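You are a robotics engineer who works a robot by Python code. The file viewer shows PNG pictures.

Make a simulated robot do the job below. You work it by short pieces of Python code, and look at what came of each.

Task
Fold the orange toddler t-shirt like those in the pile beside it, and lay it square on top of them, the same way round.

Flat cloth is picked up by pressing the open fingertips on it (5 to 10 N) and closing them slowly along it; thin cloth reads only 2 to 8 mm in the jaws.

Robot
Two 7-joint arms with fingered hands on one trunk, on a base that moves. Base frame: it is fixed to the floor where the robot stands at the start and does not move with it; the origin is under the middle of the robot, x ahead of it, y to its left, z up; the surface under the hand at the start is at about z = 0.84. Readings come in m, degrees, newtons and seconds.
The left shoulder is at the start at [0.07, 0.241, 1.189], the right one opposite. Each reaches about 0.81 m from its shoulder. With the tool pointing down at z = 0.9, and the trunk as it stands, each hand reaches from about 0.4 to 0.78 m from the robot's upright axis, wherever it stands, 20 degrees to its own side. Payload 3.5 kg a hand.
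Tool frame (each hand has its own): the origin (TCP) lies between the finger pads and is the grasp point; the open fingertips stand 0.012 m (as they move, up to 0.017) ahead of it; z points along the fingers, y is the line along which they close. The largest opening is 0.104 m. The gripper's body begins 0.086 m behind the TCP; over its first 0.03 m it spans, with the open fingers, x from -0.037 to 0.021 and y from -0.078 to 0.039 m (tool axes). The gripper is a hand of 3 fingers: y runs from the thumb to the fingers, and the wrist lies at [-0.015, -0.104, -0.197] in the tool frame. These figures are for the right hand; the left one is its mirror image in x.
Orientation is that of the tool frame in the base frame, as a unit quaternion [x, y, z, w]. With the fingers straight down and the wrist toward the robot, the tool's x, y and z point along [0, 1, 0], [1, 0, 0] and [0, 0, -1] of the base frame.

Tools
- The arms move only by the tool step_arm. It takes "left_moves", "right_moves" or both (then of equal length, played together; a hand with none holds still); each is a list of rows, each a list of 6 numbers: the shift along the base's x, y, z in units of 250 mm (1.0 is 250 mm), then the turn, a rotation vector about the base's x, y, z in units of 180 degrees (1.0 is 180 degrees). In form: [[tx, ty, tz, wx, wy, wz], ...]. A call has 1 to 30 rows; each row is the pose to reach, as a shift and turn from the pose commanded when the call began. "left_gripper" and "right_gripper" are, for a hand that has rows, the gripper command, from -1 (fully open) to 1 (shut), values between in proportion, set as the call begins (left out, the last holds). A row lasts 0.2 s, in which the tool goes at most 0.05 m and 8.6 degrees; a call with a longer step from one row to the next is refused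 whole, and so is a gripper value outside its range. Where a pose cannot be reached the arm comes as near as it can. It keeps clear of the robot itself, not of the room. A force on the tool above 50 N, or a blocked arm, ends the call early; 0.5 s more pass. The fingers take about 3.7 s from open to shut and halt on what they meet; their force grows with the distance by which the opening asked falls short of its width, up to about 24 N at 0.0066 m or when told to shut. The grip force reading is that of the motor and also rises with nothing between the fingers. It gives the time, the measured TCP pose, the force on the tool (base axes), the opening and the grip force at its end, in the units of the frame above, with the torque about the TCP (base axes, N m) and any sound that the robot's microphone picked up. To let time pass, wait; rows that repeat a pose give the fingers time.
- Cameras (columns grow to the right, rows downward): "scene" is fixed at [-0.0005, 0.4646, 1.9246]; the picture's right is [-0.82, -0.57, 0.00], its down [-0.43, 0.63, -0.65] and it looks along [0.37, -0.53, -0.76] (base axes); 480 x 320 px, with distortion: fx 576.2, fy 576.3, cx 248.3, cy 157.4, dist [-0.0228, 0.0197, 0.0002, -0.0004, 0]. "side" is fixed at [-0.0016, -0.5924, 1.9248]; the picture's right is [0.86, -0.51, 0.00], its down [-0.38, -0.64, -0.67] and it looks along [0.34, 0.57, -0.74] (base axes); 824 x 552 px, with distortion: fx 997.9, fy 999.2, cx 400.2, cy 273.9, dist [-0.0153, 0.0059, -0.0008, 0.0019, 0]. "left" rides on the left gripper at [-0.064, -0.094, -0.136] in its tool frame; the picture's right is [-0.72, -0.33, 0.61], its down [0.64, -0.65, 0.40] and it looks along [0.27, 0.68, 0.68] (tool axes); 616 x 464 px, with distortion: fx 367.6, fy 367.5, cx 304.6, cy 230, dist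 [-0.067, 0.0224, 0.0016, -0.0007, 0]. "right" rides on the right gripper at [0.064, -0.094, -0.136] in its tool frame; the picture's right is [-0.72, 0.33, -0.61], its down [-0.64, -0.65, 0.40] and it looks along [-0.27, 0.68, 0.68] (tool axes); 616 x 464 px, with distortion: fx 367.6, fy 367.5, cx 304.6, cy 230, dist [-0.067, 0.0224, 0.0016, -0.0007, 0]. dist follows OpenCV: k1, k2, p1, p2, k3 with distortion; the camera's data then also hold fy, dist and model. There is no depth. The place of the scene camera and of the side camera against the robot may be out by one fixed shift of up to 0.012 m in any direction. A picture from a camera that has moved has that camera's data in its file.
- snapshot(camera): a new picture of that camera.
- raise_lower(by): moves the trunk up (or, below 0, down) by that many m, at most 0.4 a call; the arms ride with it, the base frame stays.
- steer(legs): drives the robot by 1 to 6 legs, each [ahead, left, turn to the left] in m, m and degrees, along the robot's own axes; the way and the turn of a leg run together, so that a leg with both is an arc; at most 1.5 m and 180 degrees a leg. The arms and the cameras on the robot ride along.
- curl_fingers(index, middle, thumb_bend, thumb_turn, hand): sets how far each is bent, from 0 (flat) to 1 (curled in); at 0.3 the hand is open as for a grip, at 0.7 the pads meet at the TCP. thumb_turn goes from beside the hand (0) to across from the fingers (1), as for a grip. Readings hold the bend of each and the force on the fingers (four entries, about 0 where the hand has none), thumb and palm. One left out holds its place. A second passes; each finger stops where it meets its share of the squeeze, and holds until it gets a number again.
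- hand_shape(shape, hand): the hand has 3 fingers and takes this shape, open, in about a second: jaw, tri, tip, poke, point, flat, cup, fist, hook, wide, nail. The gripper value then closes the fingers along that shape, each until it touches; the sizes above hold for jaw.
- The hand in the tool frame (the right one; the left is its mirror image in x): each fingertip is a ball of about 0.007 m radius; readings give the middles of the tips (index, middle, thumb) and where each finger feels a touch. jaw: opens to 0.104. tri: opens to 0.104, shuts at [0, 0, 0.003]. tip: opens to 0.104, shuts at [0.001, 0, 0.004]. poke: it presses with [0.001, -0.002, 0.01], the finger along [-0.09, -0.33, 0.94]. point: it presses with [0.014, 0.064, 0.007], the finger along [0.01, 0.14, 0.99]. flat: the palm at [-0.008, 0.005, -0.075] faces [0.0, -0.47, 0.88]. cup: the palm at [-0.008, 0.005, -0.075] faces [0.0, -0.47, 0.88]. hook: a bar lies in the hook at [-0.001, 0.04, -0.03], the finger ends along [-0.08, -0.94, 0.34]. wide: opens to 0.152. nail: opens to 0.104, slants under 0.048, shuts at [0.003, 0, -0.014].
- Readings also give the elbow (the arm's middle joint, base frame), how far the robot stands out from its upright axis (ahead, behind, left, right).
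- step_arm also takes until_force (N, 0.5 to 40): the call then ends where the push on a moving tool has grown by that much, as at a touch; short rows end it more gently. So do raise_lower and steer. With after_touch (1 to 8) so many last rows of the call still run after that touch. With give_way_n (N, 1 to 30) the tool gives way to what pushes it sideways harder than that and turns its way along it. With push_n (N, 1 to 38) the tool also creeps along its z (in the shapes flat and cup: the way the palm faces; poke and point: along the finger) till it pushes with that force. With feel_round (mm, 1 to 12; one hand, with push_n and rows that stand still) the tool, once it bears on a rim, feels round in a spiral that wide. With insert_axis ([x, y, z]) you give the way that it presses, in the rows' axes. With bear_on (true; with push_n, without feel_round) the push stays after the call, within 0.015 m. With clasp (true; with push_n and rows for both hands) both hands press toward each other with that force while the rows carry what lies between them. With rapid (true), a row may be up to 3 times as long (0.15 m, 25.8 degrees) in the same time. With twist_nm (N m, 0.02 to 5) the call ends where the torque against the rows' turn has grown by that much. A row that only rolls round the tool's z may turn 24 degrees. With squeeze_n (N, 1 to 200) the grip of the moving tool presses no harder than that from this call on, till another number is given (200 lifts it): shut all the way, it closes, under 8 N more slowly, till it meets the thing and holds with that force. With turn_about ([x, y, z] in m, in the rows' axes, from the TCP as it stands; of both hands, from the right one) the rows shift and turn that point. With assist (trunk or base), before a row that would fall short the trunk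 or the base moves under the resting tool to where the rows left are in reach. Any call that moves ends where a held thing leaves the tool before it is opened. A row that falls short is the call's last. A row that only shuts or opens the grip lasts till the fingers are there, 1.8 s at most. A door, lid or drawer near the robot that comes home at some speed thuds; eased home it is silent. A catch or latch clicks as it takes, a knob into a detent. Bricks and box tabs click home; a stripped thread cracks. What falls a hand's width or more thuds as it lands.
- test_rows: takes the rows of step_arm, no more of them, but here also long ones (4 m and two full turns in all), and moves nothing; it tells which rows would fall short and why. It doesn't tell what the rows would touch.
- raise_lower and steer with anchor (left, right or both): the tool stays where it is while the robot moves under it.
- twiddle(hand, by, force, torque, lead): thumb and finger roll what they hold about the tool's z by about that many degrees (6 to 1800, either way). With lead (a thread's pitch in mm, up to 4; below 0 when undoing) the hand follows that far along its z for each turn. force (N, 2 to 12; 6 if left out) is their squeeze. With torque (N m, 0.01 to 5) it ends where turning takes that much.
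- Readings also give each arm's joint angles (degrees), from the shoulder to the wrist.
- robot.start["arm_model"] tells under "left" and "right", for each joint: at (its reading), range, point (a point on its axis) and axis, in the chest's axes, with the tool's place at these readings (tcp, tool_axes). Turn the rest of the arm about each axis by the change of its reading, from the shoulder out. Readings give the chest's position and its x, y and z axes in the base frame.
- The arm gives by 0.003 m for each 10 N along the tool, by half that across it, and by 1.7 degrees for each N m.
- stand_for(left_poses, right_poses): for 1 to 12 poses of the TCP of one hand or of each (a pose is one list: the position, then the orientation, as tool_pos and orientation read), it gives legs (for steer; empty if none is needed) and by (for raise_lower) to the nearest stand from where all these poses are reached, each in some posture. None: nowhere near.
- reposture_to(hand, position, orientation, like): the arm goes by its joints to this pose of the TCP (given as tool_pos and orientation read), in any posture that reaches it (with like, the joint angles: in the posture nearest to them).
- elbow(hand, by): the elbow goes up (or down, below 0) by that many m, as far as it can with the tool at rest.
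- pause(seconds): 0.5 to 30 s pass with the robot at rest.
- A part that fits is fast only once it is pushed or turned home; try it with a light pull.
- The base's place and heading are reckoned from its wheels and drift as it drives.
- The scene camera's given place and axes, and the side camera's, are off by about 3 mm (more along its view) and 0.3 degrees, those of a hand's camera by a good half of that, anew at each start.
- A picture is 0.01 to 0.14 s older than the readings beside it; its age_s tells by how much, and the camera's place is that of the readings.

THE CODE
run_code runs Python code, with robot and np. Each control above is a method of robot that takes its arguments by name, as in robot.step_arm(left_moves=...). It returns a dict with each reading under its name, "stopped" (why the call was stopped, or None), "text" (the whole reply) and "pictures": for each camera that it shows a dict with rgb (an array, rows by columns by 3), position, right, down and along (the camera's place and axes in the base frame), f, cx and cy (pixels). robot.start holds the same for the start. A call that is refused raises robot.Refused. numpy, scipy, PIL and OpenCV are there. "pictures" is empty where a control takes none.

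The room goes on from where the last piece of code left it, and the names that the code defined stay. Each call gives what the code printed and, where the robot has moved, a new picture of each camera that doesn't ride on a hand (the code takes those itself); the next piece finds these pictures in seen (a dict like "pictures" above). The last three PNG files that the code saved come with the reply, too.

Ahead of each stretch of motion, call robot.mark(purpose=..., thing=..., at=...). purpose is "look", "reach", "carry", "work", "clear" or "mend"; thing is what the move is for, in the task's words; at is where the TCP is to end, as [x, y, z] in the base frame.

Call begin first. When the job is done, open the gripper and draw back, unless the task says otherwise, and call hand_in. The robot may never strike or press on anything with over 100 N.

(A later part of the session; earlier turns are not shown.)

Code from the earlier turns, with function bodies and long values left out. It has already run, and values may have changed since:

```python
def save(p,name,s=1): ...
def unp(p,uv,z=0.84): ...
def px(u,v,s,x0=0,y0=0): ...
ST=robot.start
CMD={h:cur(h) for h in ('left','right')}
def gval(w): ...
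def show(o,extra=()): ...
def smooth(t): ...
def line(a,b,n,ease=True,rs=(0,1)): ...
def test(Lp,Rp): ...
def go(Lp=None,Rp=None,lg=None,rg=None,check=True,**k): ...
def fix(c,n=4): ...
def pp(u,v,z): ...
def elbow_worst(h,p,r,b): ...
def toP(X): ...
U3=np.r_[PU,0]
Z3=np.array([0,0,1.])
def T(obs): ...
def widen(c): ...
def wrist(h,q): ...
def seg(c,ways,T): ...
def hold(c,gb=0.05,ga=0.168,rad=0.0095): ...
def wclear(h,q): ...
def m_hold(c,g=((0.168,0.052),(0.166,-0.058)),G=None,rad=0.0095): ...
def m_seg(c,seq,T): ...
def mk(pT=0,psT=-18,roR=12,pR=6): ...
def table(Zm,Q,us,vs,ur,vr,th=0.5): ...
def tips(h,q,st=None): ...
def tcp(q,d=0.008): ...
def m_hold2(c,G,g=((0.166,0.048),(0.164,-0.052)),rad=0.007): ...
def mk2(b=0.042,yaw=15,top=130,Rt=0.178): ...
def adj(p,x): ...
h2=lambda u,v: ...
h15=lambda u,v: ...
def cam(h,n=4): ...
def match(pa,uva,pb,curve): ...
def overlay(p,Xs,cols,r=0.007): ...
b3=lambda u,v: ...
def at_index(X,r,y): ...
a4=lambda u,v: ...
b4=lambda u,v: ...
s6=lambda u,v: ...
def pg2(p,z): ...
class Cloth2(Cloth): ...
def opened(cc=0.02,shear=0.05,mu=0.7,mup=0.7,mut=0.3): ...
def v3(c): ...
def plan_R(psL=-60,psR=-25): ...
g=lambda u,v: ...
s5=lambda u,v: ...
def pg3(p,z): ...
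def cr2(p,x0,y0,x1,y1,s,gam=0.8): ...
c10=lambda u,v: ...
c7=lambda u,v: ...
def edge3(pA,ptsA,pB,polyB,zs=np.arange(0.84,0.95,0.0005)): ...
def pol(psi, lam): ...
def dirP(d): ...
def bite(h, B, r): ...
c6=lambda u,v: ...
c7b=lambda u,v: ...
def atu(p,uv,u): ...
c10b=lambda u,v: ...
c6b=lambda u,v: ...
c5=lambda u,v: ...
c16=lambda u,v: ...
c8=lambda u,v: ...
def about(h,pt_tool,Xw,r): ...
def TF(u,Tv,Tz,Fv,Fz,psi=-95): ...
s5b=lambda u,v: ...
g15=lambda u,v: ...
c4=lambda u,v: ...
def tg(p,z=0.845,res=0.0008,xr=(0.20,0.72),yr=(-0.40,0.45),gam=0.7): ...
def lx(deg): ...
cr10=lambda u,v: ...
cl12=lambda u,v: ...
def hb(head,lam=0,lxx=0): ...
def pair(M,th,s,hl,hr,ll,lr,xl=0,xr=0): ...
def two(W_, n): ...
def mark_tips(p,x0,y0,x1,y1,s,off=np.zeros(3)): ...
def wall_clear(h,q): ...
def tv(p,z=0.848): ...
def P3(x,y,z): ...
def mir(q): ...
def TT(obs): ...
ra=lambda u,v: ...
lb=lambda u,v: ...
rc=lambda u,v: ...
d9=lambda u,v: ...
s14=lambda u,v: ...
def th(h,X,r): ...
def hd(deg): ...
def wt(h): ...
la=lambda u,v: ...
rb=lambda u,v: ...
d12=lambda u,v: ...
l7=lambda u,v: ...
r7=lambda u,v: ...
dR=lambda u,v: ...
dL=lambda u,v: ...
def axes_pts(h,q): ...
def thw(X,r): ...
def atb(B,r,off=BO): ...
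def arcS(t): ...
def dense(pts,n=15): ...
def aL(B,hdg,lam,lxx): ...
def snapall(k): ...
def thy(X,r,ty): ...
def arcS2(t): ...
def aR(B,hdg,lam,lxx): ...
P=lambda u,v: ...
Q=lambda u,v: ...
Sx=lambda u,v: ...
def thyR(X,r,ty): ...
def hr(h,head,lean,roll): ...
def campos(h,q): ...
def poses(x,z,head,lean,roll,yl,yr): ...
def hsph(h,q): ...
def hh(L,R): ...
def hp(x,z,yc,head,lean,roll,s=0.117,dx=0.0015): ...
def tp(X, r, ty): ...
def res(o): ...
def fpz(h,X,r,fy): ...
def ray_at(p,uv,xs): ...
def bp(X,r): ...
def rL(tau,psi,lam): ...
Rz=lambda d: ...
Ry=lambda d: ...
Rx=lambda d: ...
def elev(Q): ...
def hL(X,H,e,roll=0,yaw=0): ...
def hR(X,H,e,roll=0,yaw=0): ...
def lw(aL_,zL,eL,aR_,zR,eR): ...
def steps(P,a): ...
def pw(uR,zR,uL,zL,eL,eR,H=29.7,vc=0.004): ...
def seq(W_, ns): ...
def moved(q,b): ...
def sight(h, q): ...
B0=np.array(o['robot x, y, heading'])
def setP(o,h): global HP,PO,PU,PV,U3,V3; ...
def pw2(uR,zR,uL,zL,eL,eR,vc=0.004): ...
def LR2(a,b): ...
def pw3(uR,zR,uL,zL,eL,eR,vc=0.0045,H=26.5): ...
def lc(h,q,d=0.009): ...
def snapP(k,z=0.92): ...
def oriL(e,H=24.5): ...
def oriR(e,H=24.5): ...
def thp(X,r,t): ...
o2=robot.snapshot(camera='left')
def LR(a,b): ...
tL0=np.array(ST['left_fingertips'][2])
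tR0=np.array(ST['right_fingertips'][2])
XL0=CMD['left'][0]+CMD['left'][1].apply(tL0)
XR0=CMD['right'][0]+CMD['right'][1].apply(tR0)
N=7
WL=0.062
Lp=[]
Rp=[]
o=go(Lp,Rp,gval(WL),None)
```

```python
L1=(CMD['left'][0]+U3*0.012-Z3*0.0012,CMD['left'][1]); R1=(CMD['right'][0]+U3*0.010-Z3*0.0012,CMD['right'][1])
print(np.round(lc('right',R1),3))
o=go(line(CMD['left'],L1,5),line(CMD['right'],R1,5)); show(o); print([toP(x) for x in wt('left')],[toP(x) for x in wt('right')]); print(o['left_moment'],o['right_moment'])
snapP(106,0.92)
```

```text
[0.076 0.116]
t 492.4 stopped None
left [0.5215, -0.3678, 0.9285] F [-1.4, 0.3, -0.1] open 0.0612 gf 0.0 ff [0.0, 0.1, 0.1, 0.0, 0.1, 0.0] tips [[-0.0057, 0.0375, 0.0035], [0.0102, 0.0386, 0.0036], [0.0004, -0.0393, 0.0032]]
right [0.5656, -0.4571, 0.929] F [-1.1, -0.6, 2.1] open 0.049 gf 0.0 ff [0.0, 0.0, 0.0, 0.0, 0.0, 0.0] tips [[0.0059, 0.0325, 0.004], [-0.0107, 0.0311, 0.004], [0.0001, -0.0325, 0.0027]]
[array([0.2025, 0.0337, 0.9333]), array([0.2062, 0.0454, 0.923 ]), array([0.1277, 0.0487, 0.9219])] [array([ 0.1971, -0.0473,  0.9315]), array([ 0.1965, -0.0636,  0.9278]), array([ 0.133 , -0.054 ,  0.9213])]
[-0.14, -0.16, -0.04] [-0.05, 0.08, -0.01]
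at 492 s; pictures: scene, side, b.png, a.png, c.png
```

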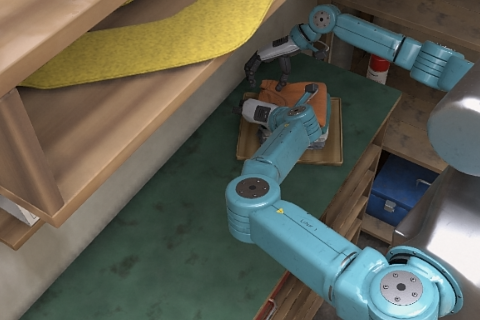

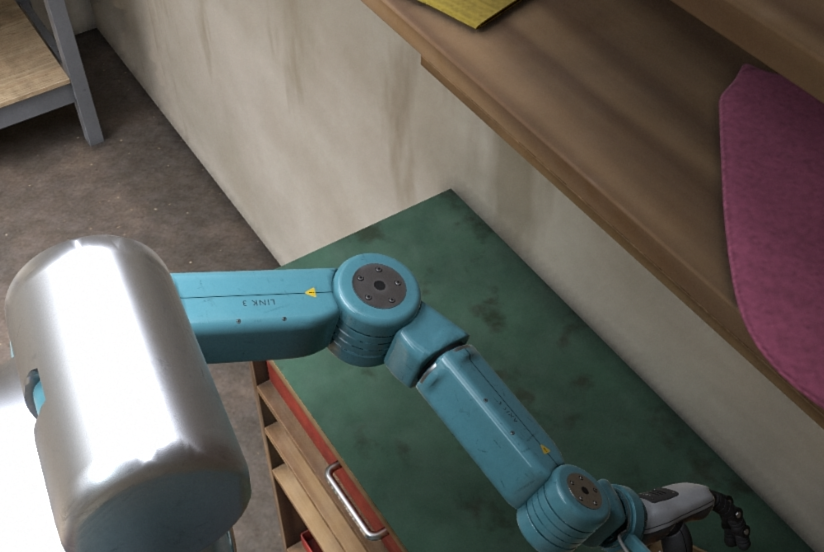

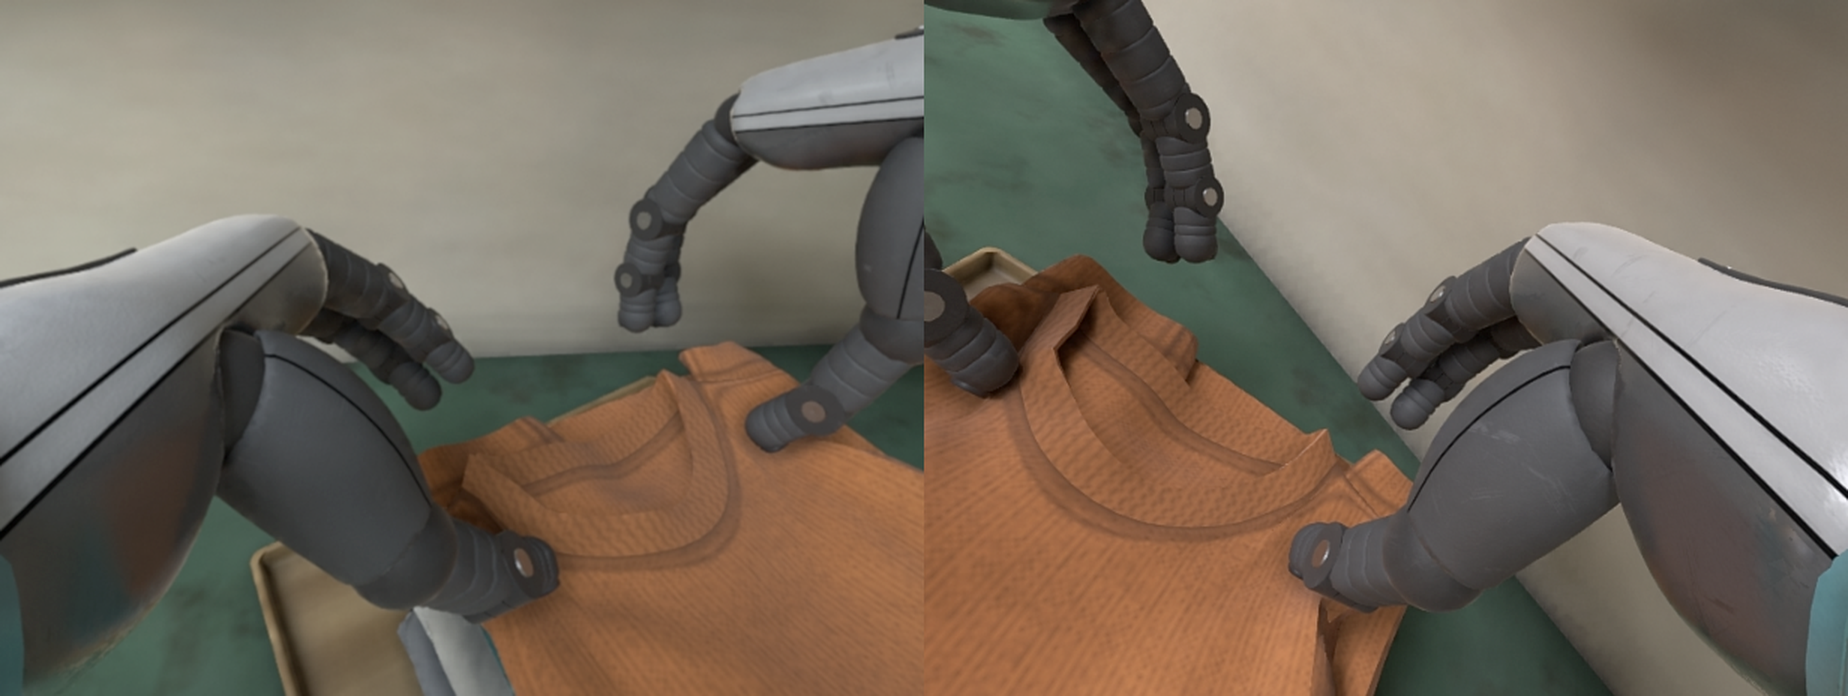

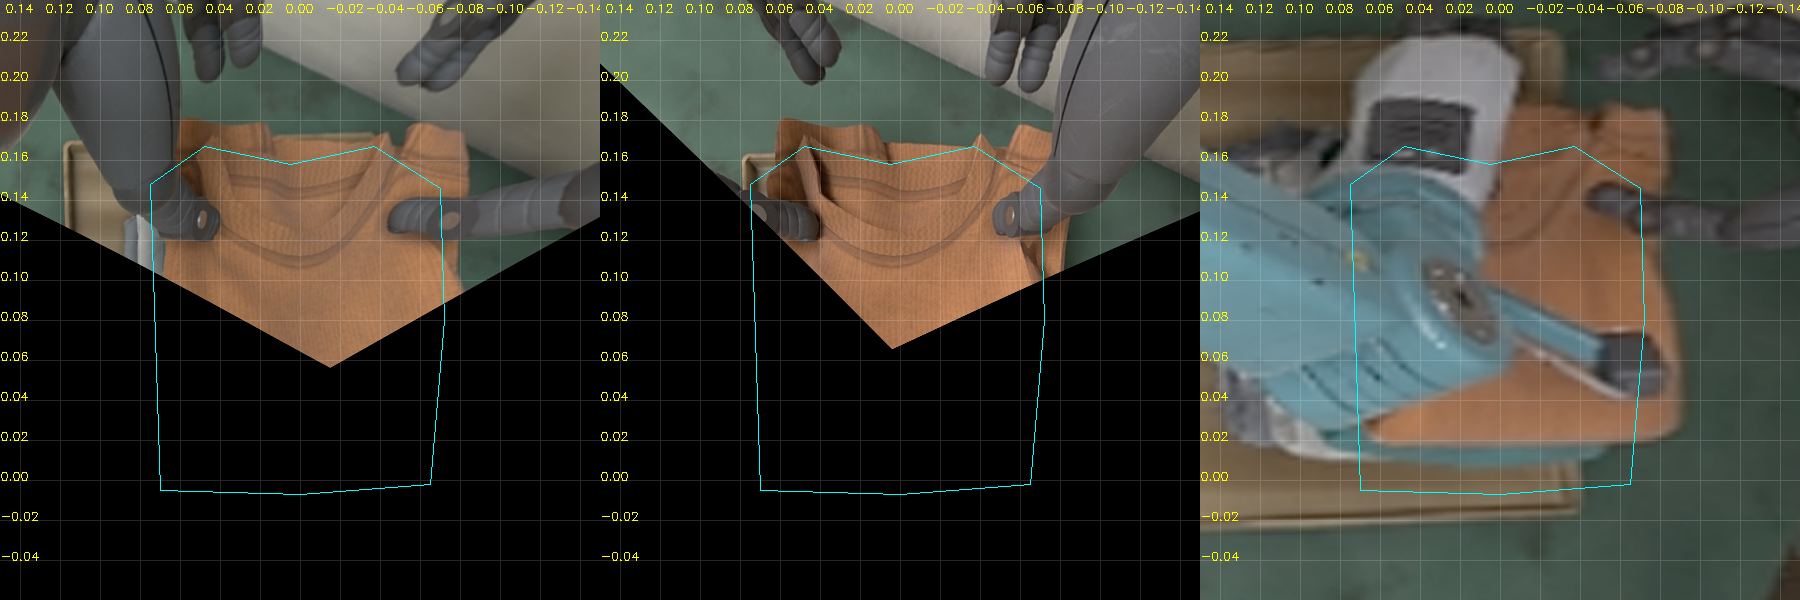

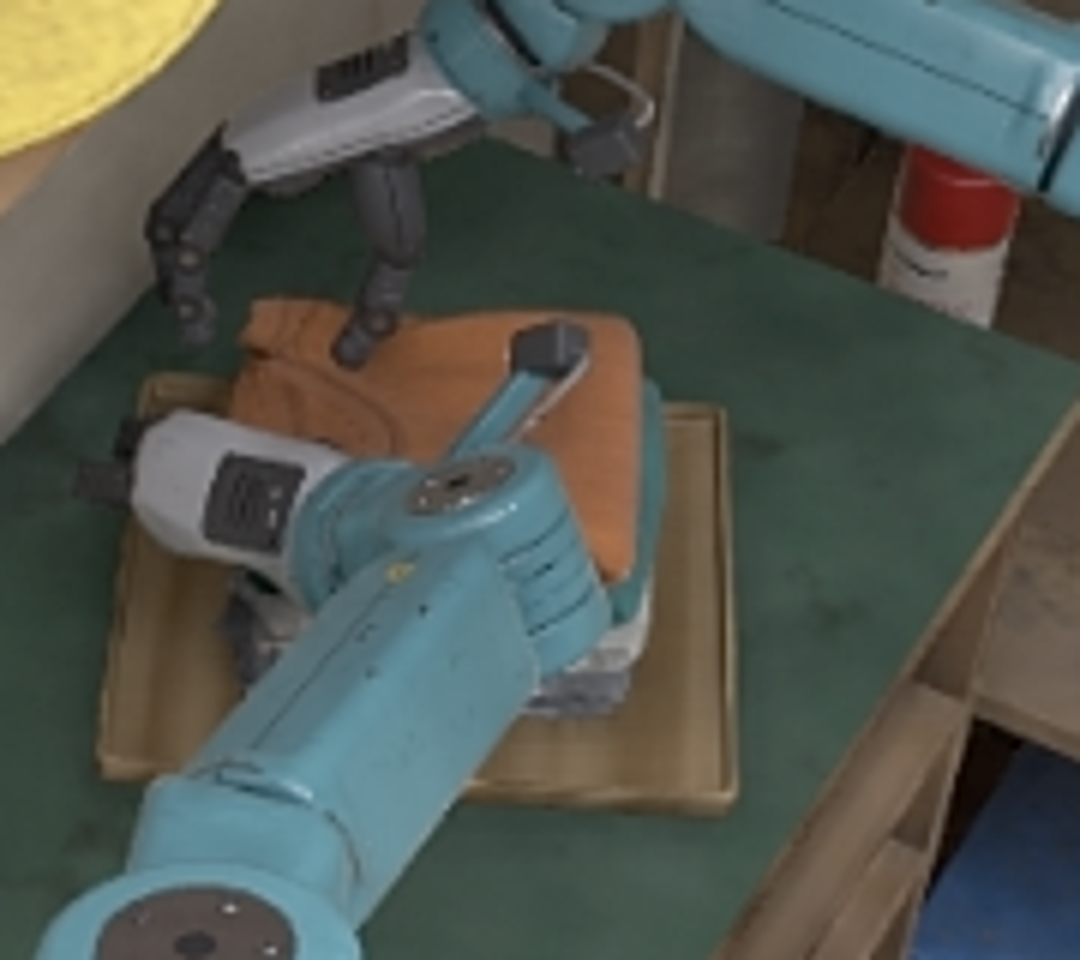

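```python
L1=(CMD['left'][0]+U3*0.005,CMD['left'][1]); R1=(CMD['right'][0]+U3*0.005,CMD['right'][1])
Lp=line(CMD['left'],L1,3); Rp=line(CMD['right'],R1,3)
o=go(Lp,Rp)
L2=(L1[0]+Z3*0.036,L1[1]); R2=(R1[0]+Z3*0.036-U3*0.002,R1[1])
print(np.round(lc('right',R2),3),sight('right',(R2[0]+[0.009,0,0],R2[1])),np.round(lc('left',L2),3))
robot.mark(purpose='clear',thing='folded orange t-shirt',at=[float(x) for x in R2[0]])
o=go(line(L1,L2,7),line(R1,R2,7)); show(o); print([toP(x) for x in wt('left')],[toP(x) for x in wt('right')])
snapP(107,0.92)
```

```text
[0.042 0.102] 0.090768847821048 [0.087 0.206]
t 495.3 stopped None
left [0.526, -0.3653, 0.9636] F [-0.8, 0.5, -2.8] open 0.0607 gf 0.0 ff [0.0, 0.0, 0.1, 0.0, 0.0, 0.1] tips [[-0.0057, 0.0375, 0.0035], [0.0102, 0.0386, 0.0036], [0.0002, -0.039, 0.0026]]
right [0.5685, -0.4562, 0.9637] F [0.0, 0.1, 0.5] open 0.0478 gf 0.0 ff [0.0, 0.1, 0.0, 0.0, 0.0, 0.0] tips [[0.0059, 0.0325, 0.004], [-0.0107, 0.0311, 0.004], [-0.0006, -0.0319, 0.0028]]
[array([0.2076, 0.0338, 0.9684]), array([0.2114, 0.0455, 0.9582]), array([0.1332, 0.0492, 0.9575])] [array([ 0.2001, -0.0478,  0.9662]), array([ 0.1995, -0.0641,  0.9625]), array([ 0.1366, -0.0552,  0.9559])]
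at 495 s; pictures: scene, side, b.png, a.png, c.png
```

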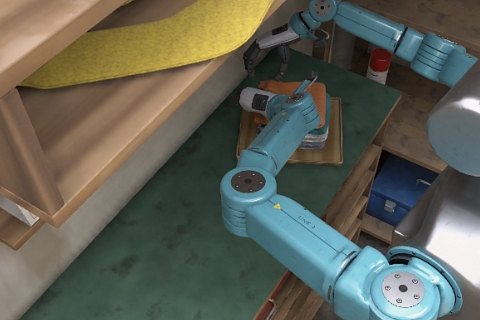

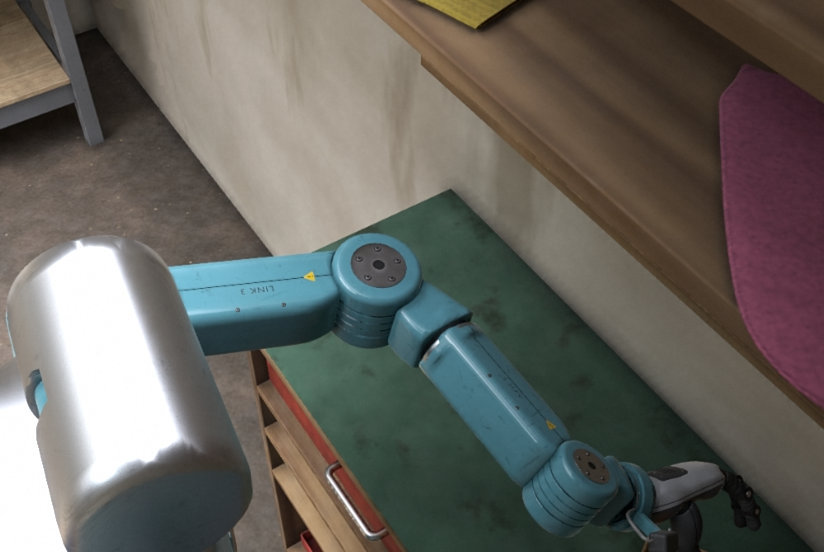

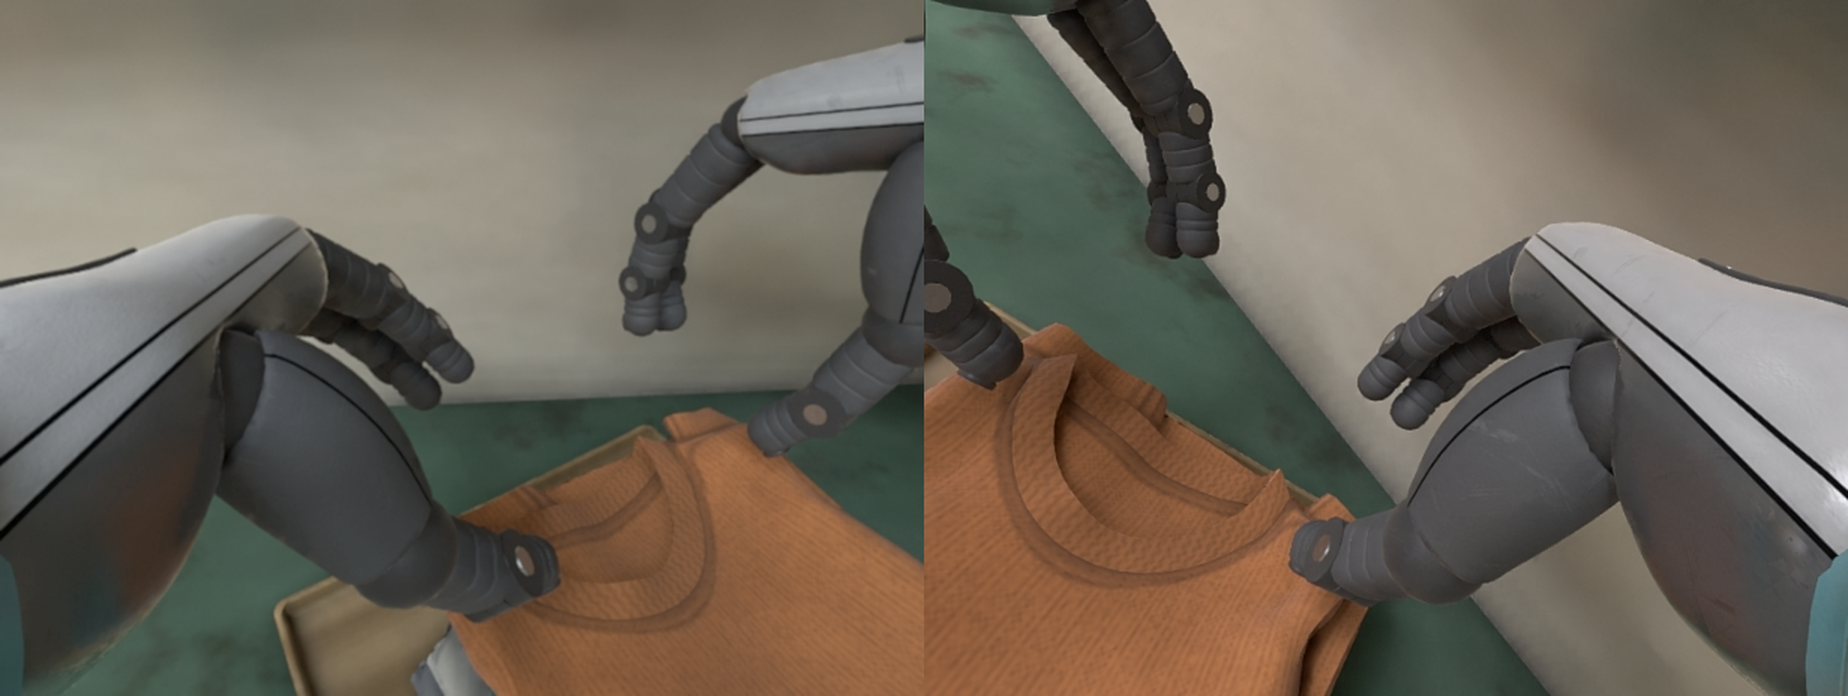

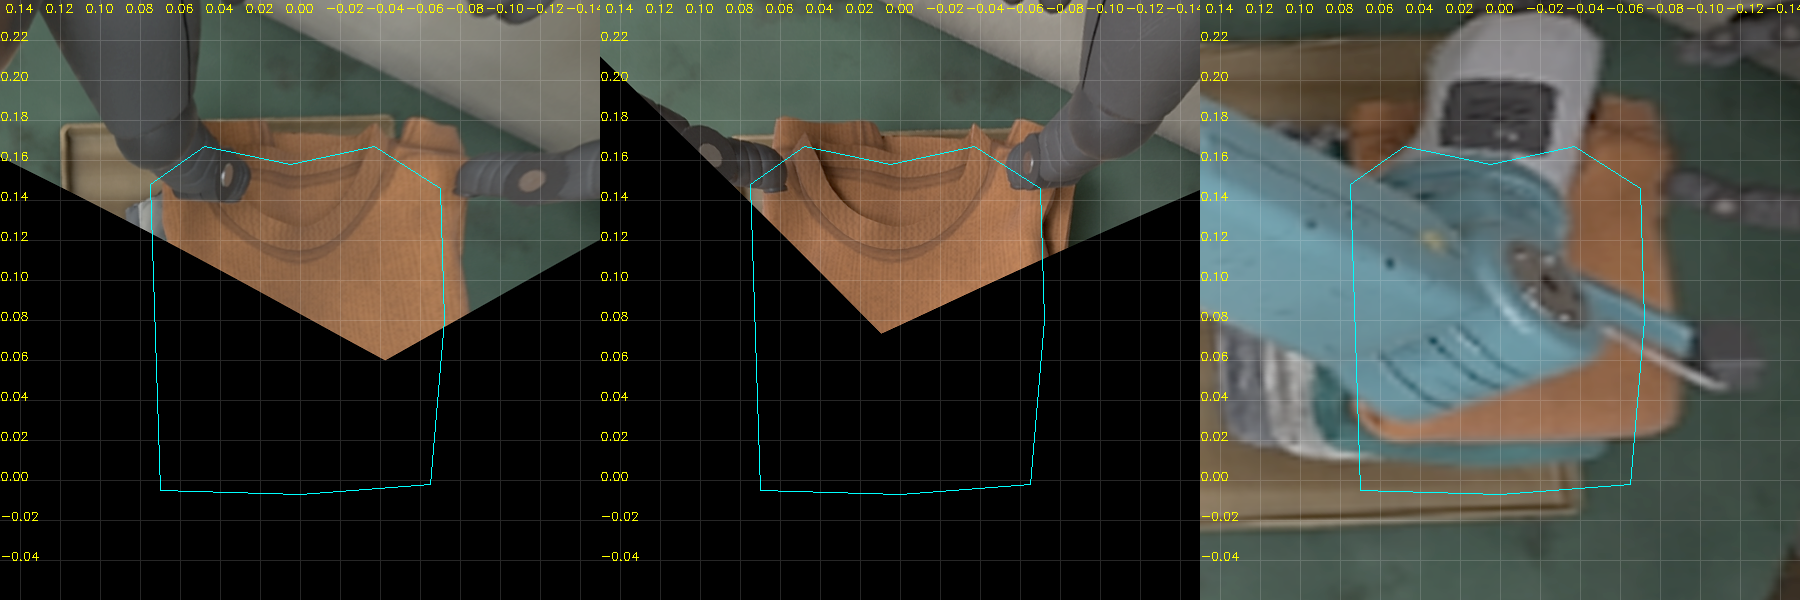

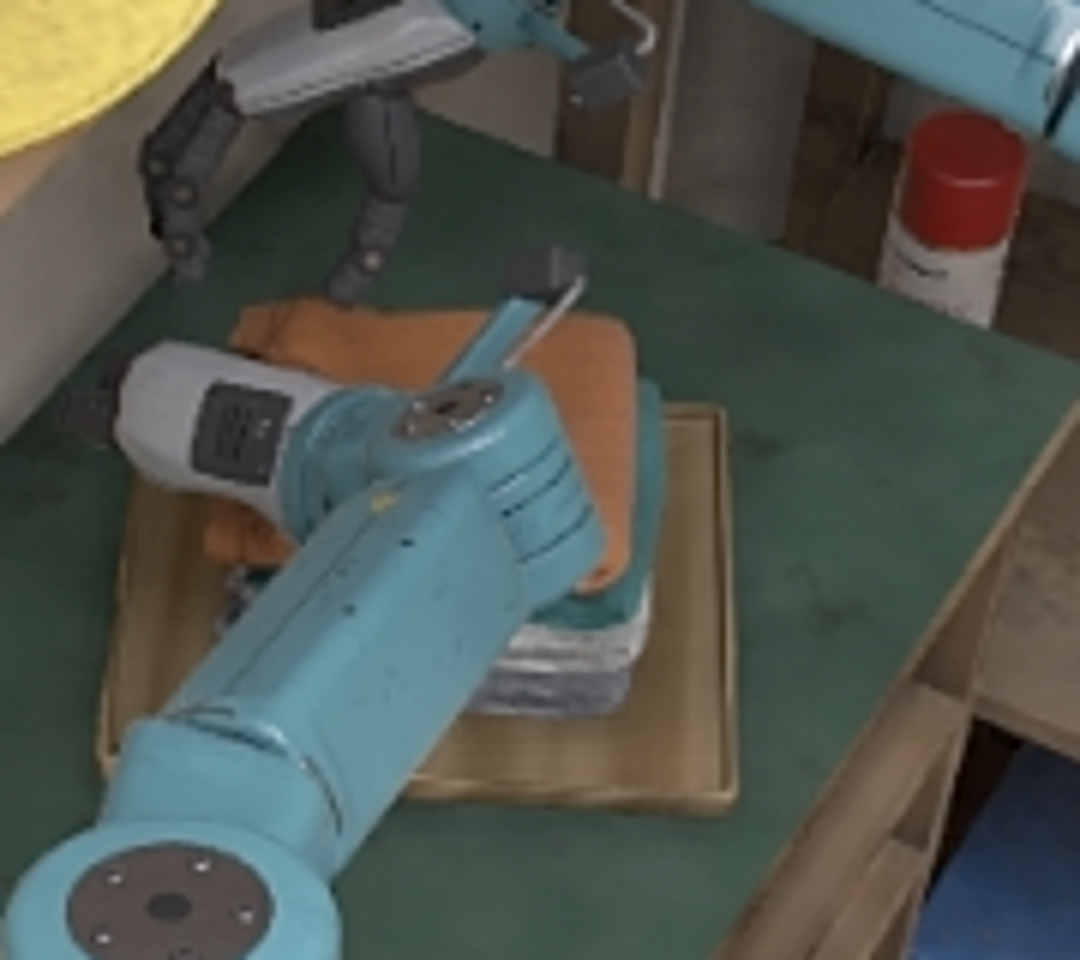

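```python
LE=(pp(0.0,0.23,1.03),oriL(98,15)); RE=(pp(-0.02,-0.075,1.06),oriR(90,24.5))
Lm=(pp(0.12,0.09,0.985),oriL(88,22)); Rm_=(pp(0.10,-0.06,0.988),oriR(83,24.5))
Lp,Rp=two([(Lm,Rm_),(LE,RE)],14)
print(steps(Lp,CMD['left']),steps(Rp,CMD['right']),res(test(Lp,Rp)))
print('ledge',min(lc('right',q)[0] for q in Rp),min(lc('right',q)[1] for q in Rp),'wrist y',min(wrist('right',q)[1] for q in Rp),'elbow',min(elbow_worst('right',p,r,(*B0,0))[0][1] for p,r in Rp),'hh',min(hh(a,b) for a,b in zip(Lp,Rp)))
```

```text
(np.float64(0.022), np.float64(1.4)) (np.float64(0.019), np.float64(0.8)) ['ok', 'ok']
ledge 0.04319920114244642 0.11140365838182216 wrist y -0.6598747148972146 elbow -0.6942714748610631 hh 0.07020498343243149
at 495 s; pictures: scene, side
```

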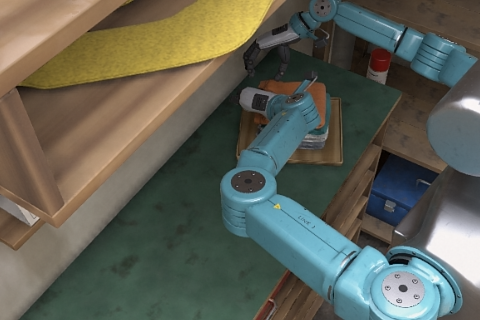

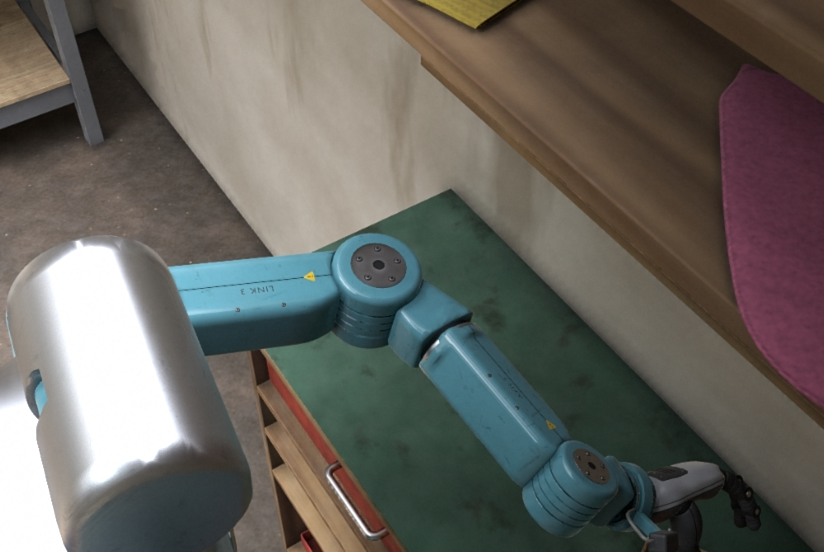

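```python
robot.mark(purpose='clear',thing='folded orange t-shirt',at=[float(x) for x in RE[0]])
o=go(Lp,Rp,-1,-1); show(o); print(o['right_elbow'])
snapP(108,0.92)
```

```text
t 498.5 stopped None
left [0.2886, -0.2793, 1.0301] F [-1.2, -0.6, -3.0] open 0.103 gf 0.0 ff [0.0, 0.0, 0.0, 0.0, 0.0, 0.0] tips [[-0.0055, 0.0591, 0.0028], [0.011, 0.0596, 0.0043], [-0.0001, -0.0607, 0.0018]]
right [0.4104, -0.5592, 1.06] F [0.1, 0.9, 0.7] open 0.103 gf 0.0 ff [0.0, 0.0, 0.0, 0.0, 0.0, 0.1] tips [[0.0054, 0.0549, 0.004], [-0.0101, 0.0594, 0.0042], [-0.0005, -0.06, 0.0025]]
[0.089, -0.682, 1.14]
at 498 s; pictures: scene, side, b.png, a.png, c.png
```

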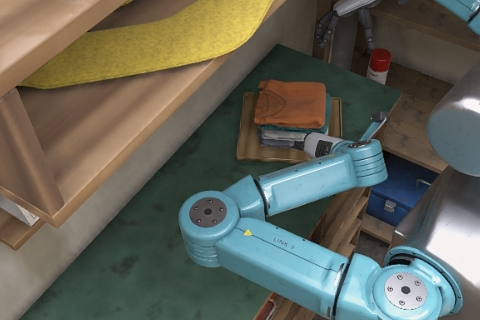

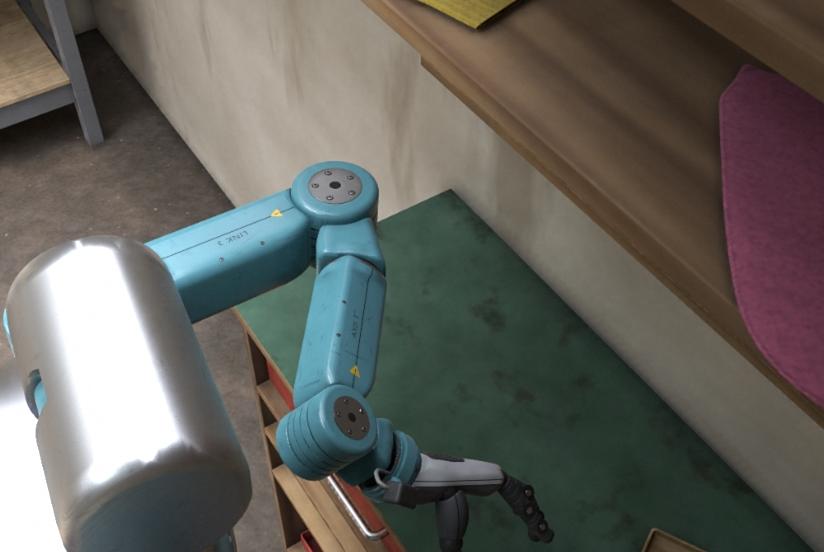

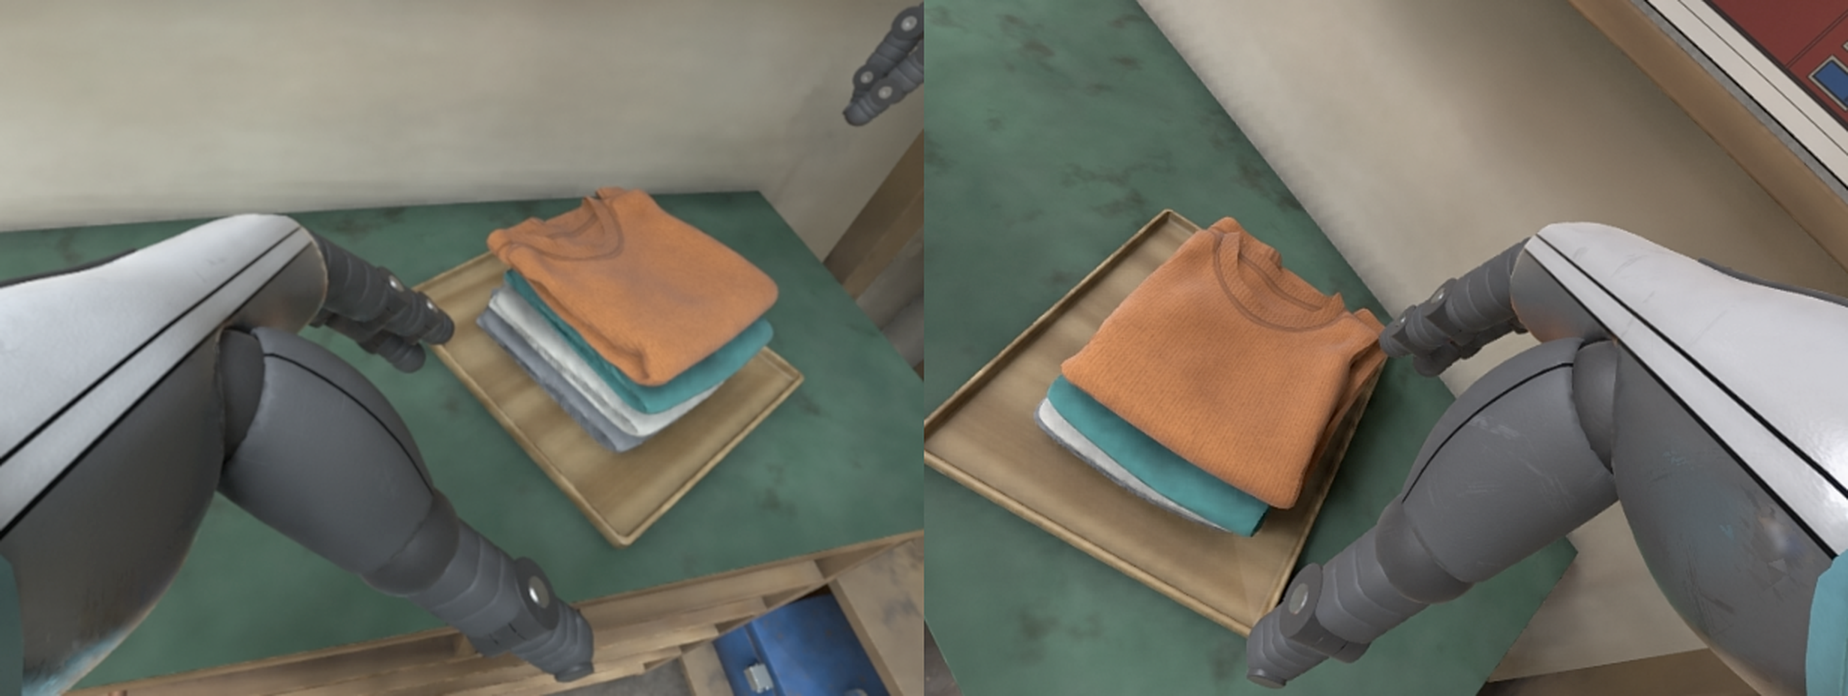

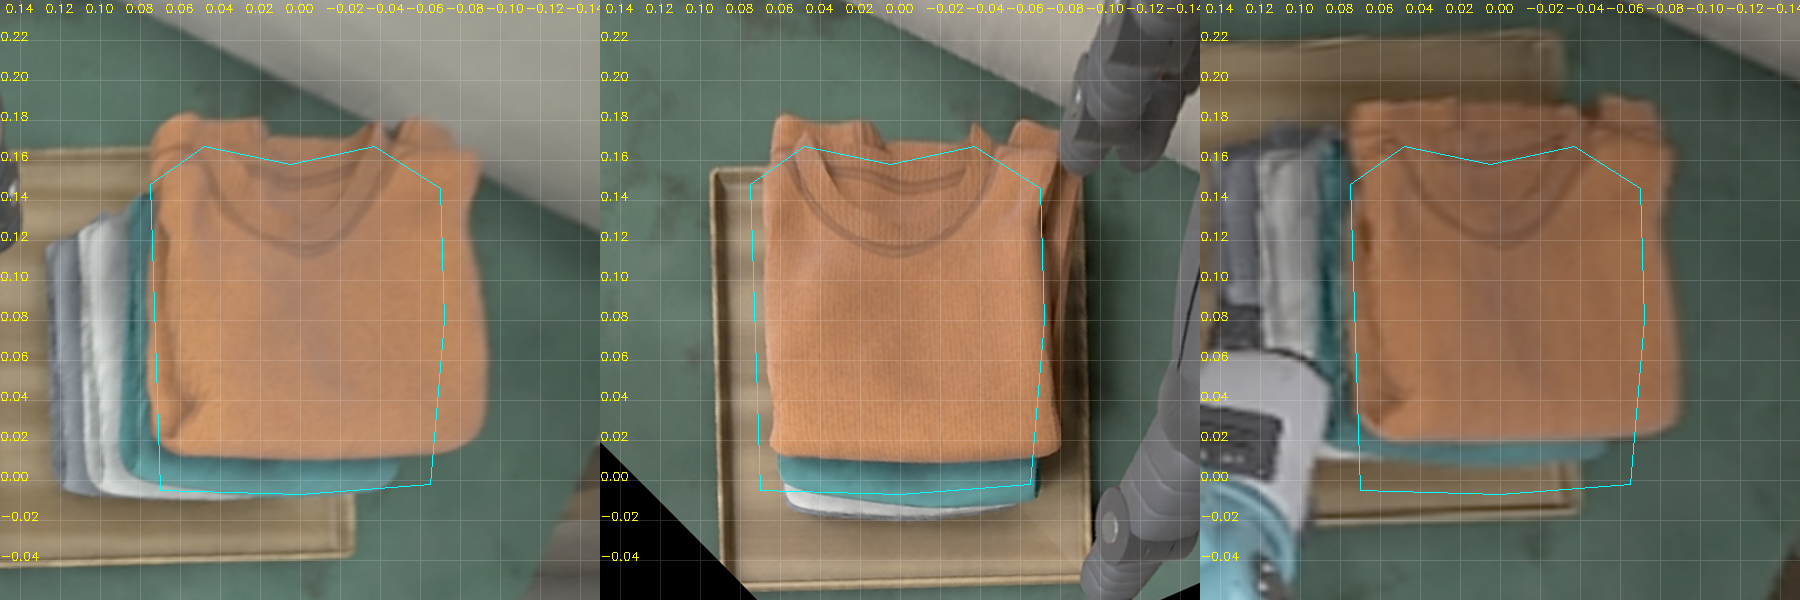

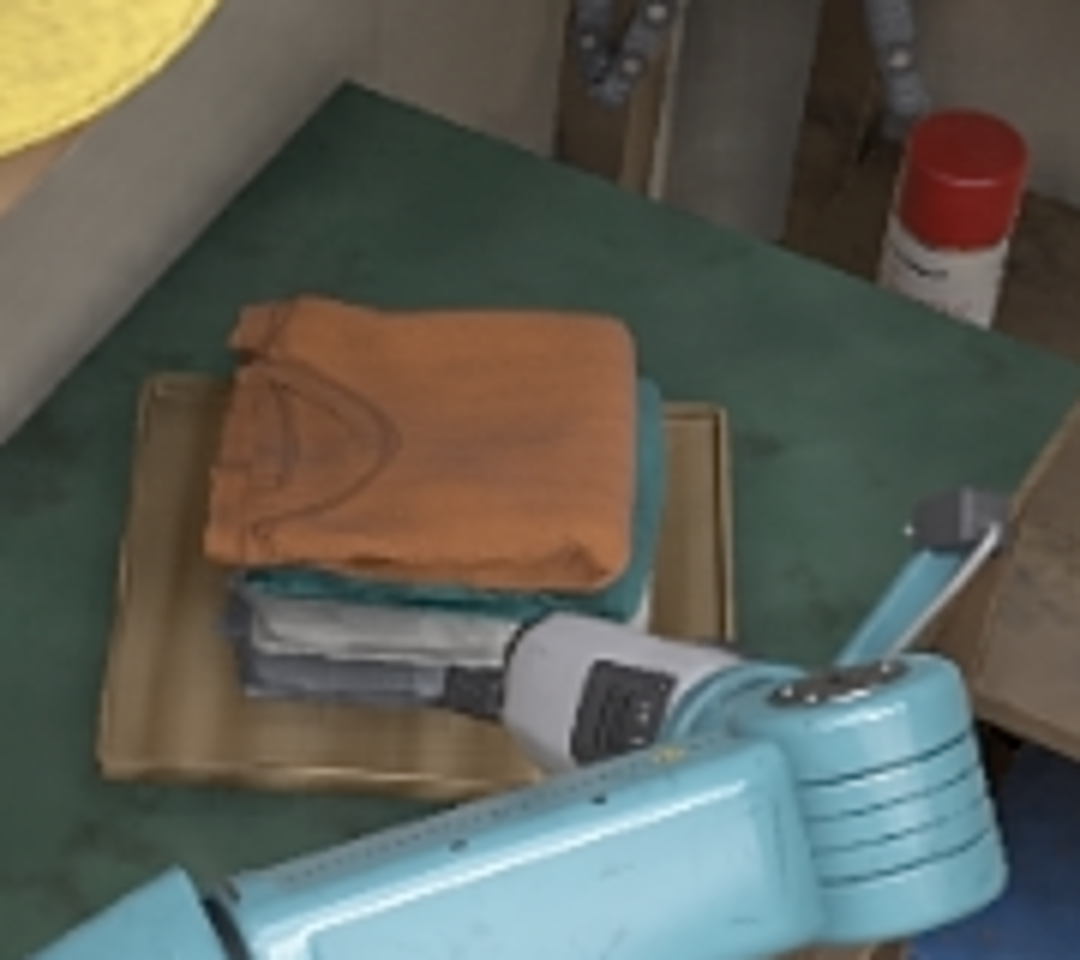

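```python
save(cr2(pl108,300,105,550,325,6,0.8),'a.png'); save(cr2(pr108,55,125,335,375,6,0.8),'b.png')
st0=robot.start['pictures']
now_s=fix('scene'); now_d=fix('side')
save(np.vstack([np.hstack([cr2(st0['scene'],0,0,480,320,2),cr2(now_s,0,0,480,320,2)]),np.pad(np.hstack([cr2(st0['side'],0,0,824,552,1),cr2(now_d,0,0,824,552,1)]),((0,0),(0,1920-1648),(0,0)))]),'c.png')
```

```text
at 498 s; pictures: a.png, b.png, c.png
```

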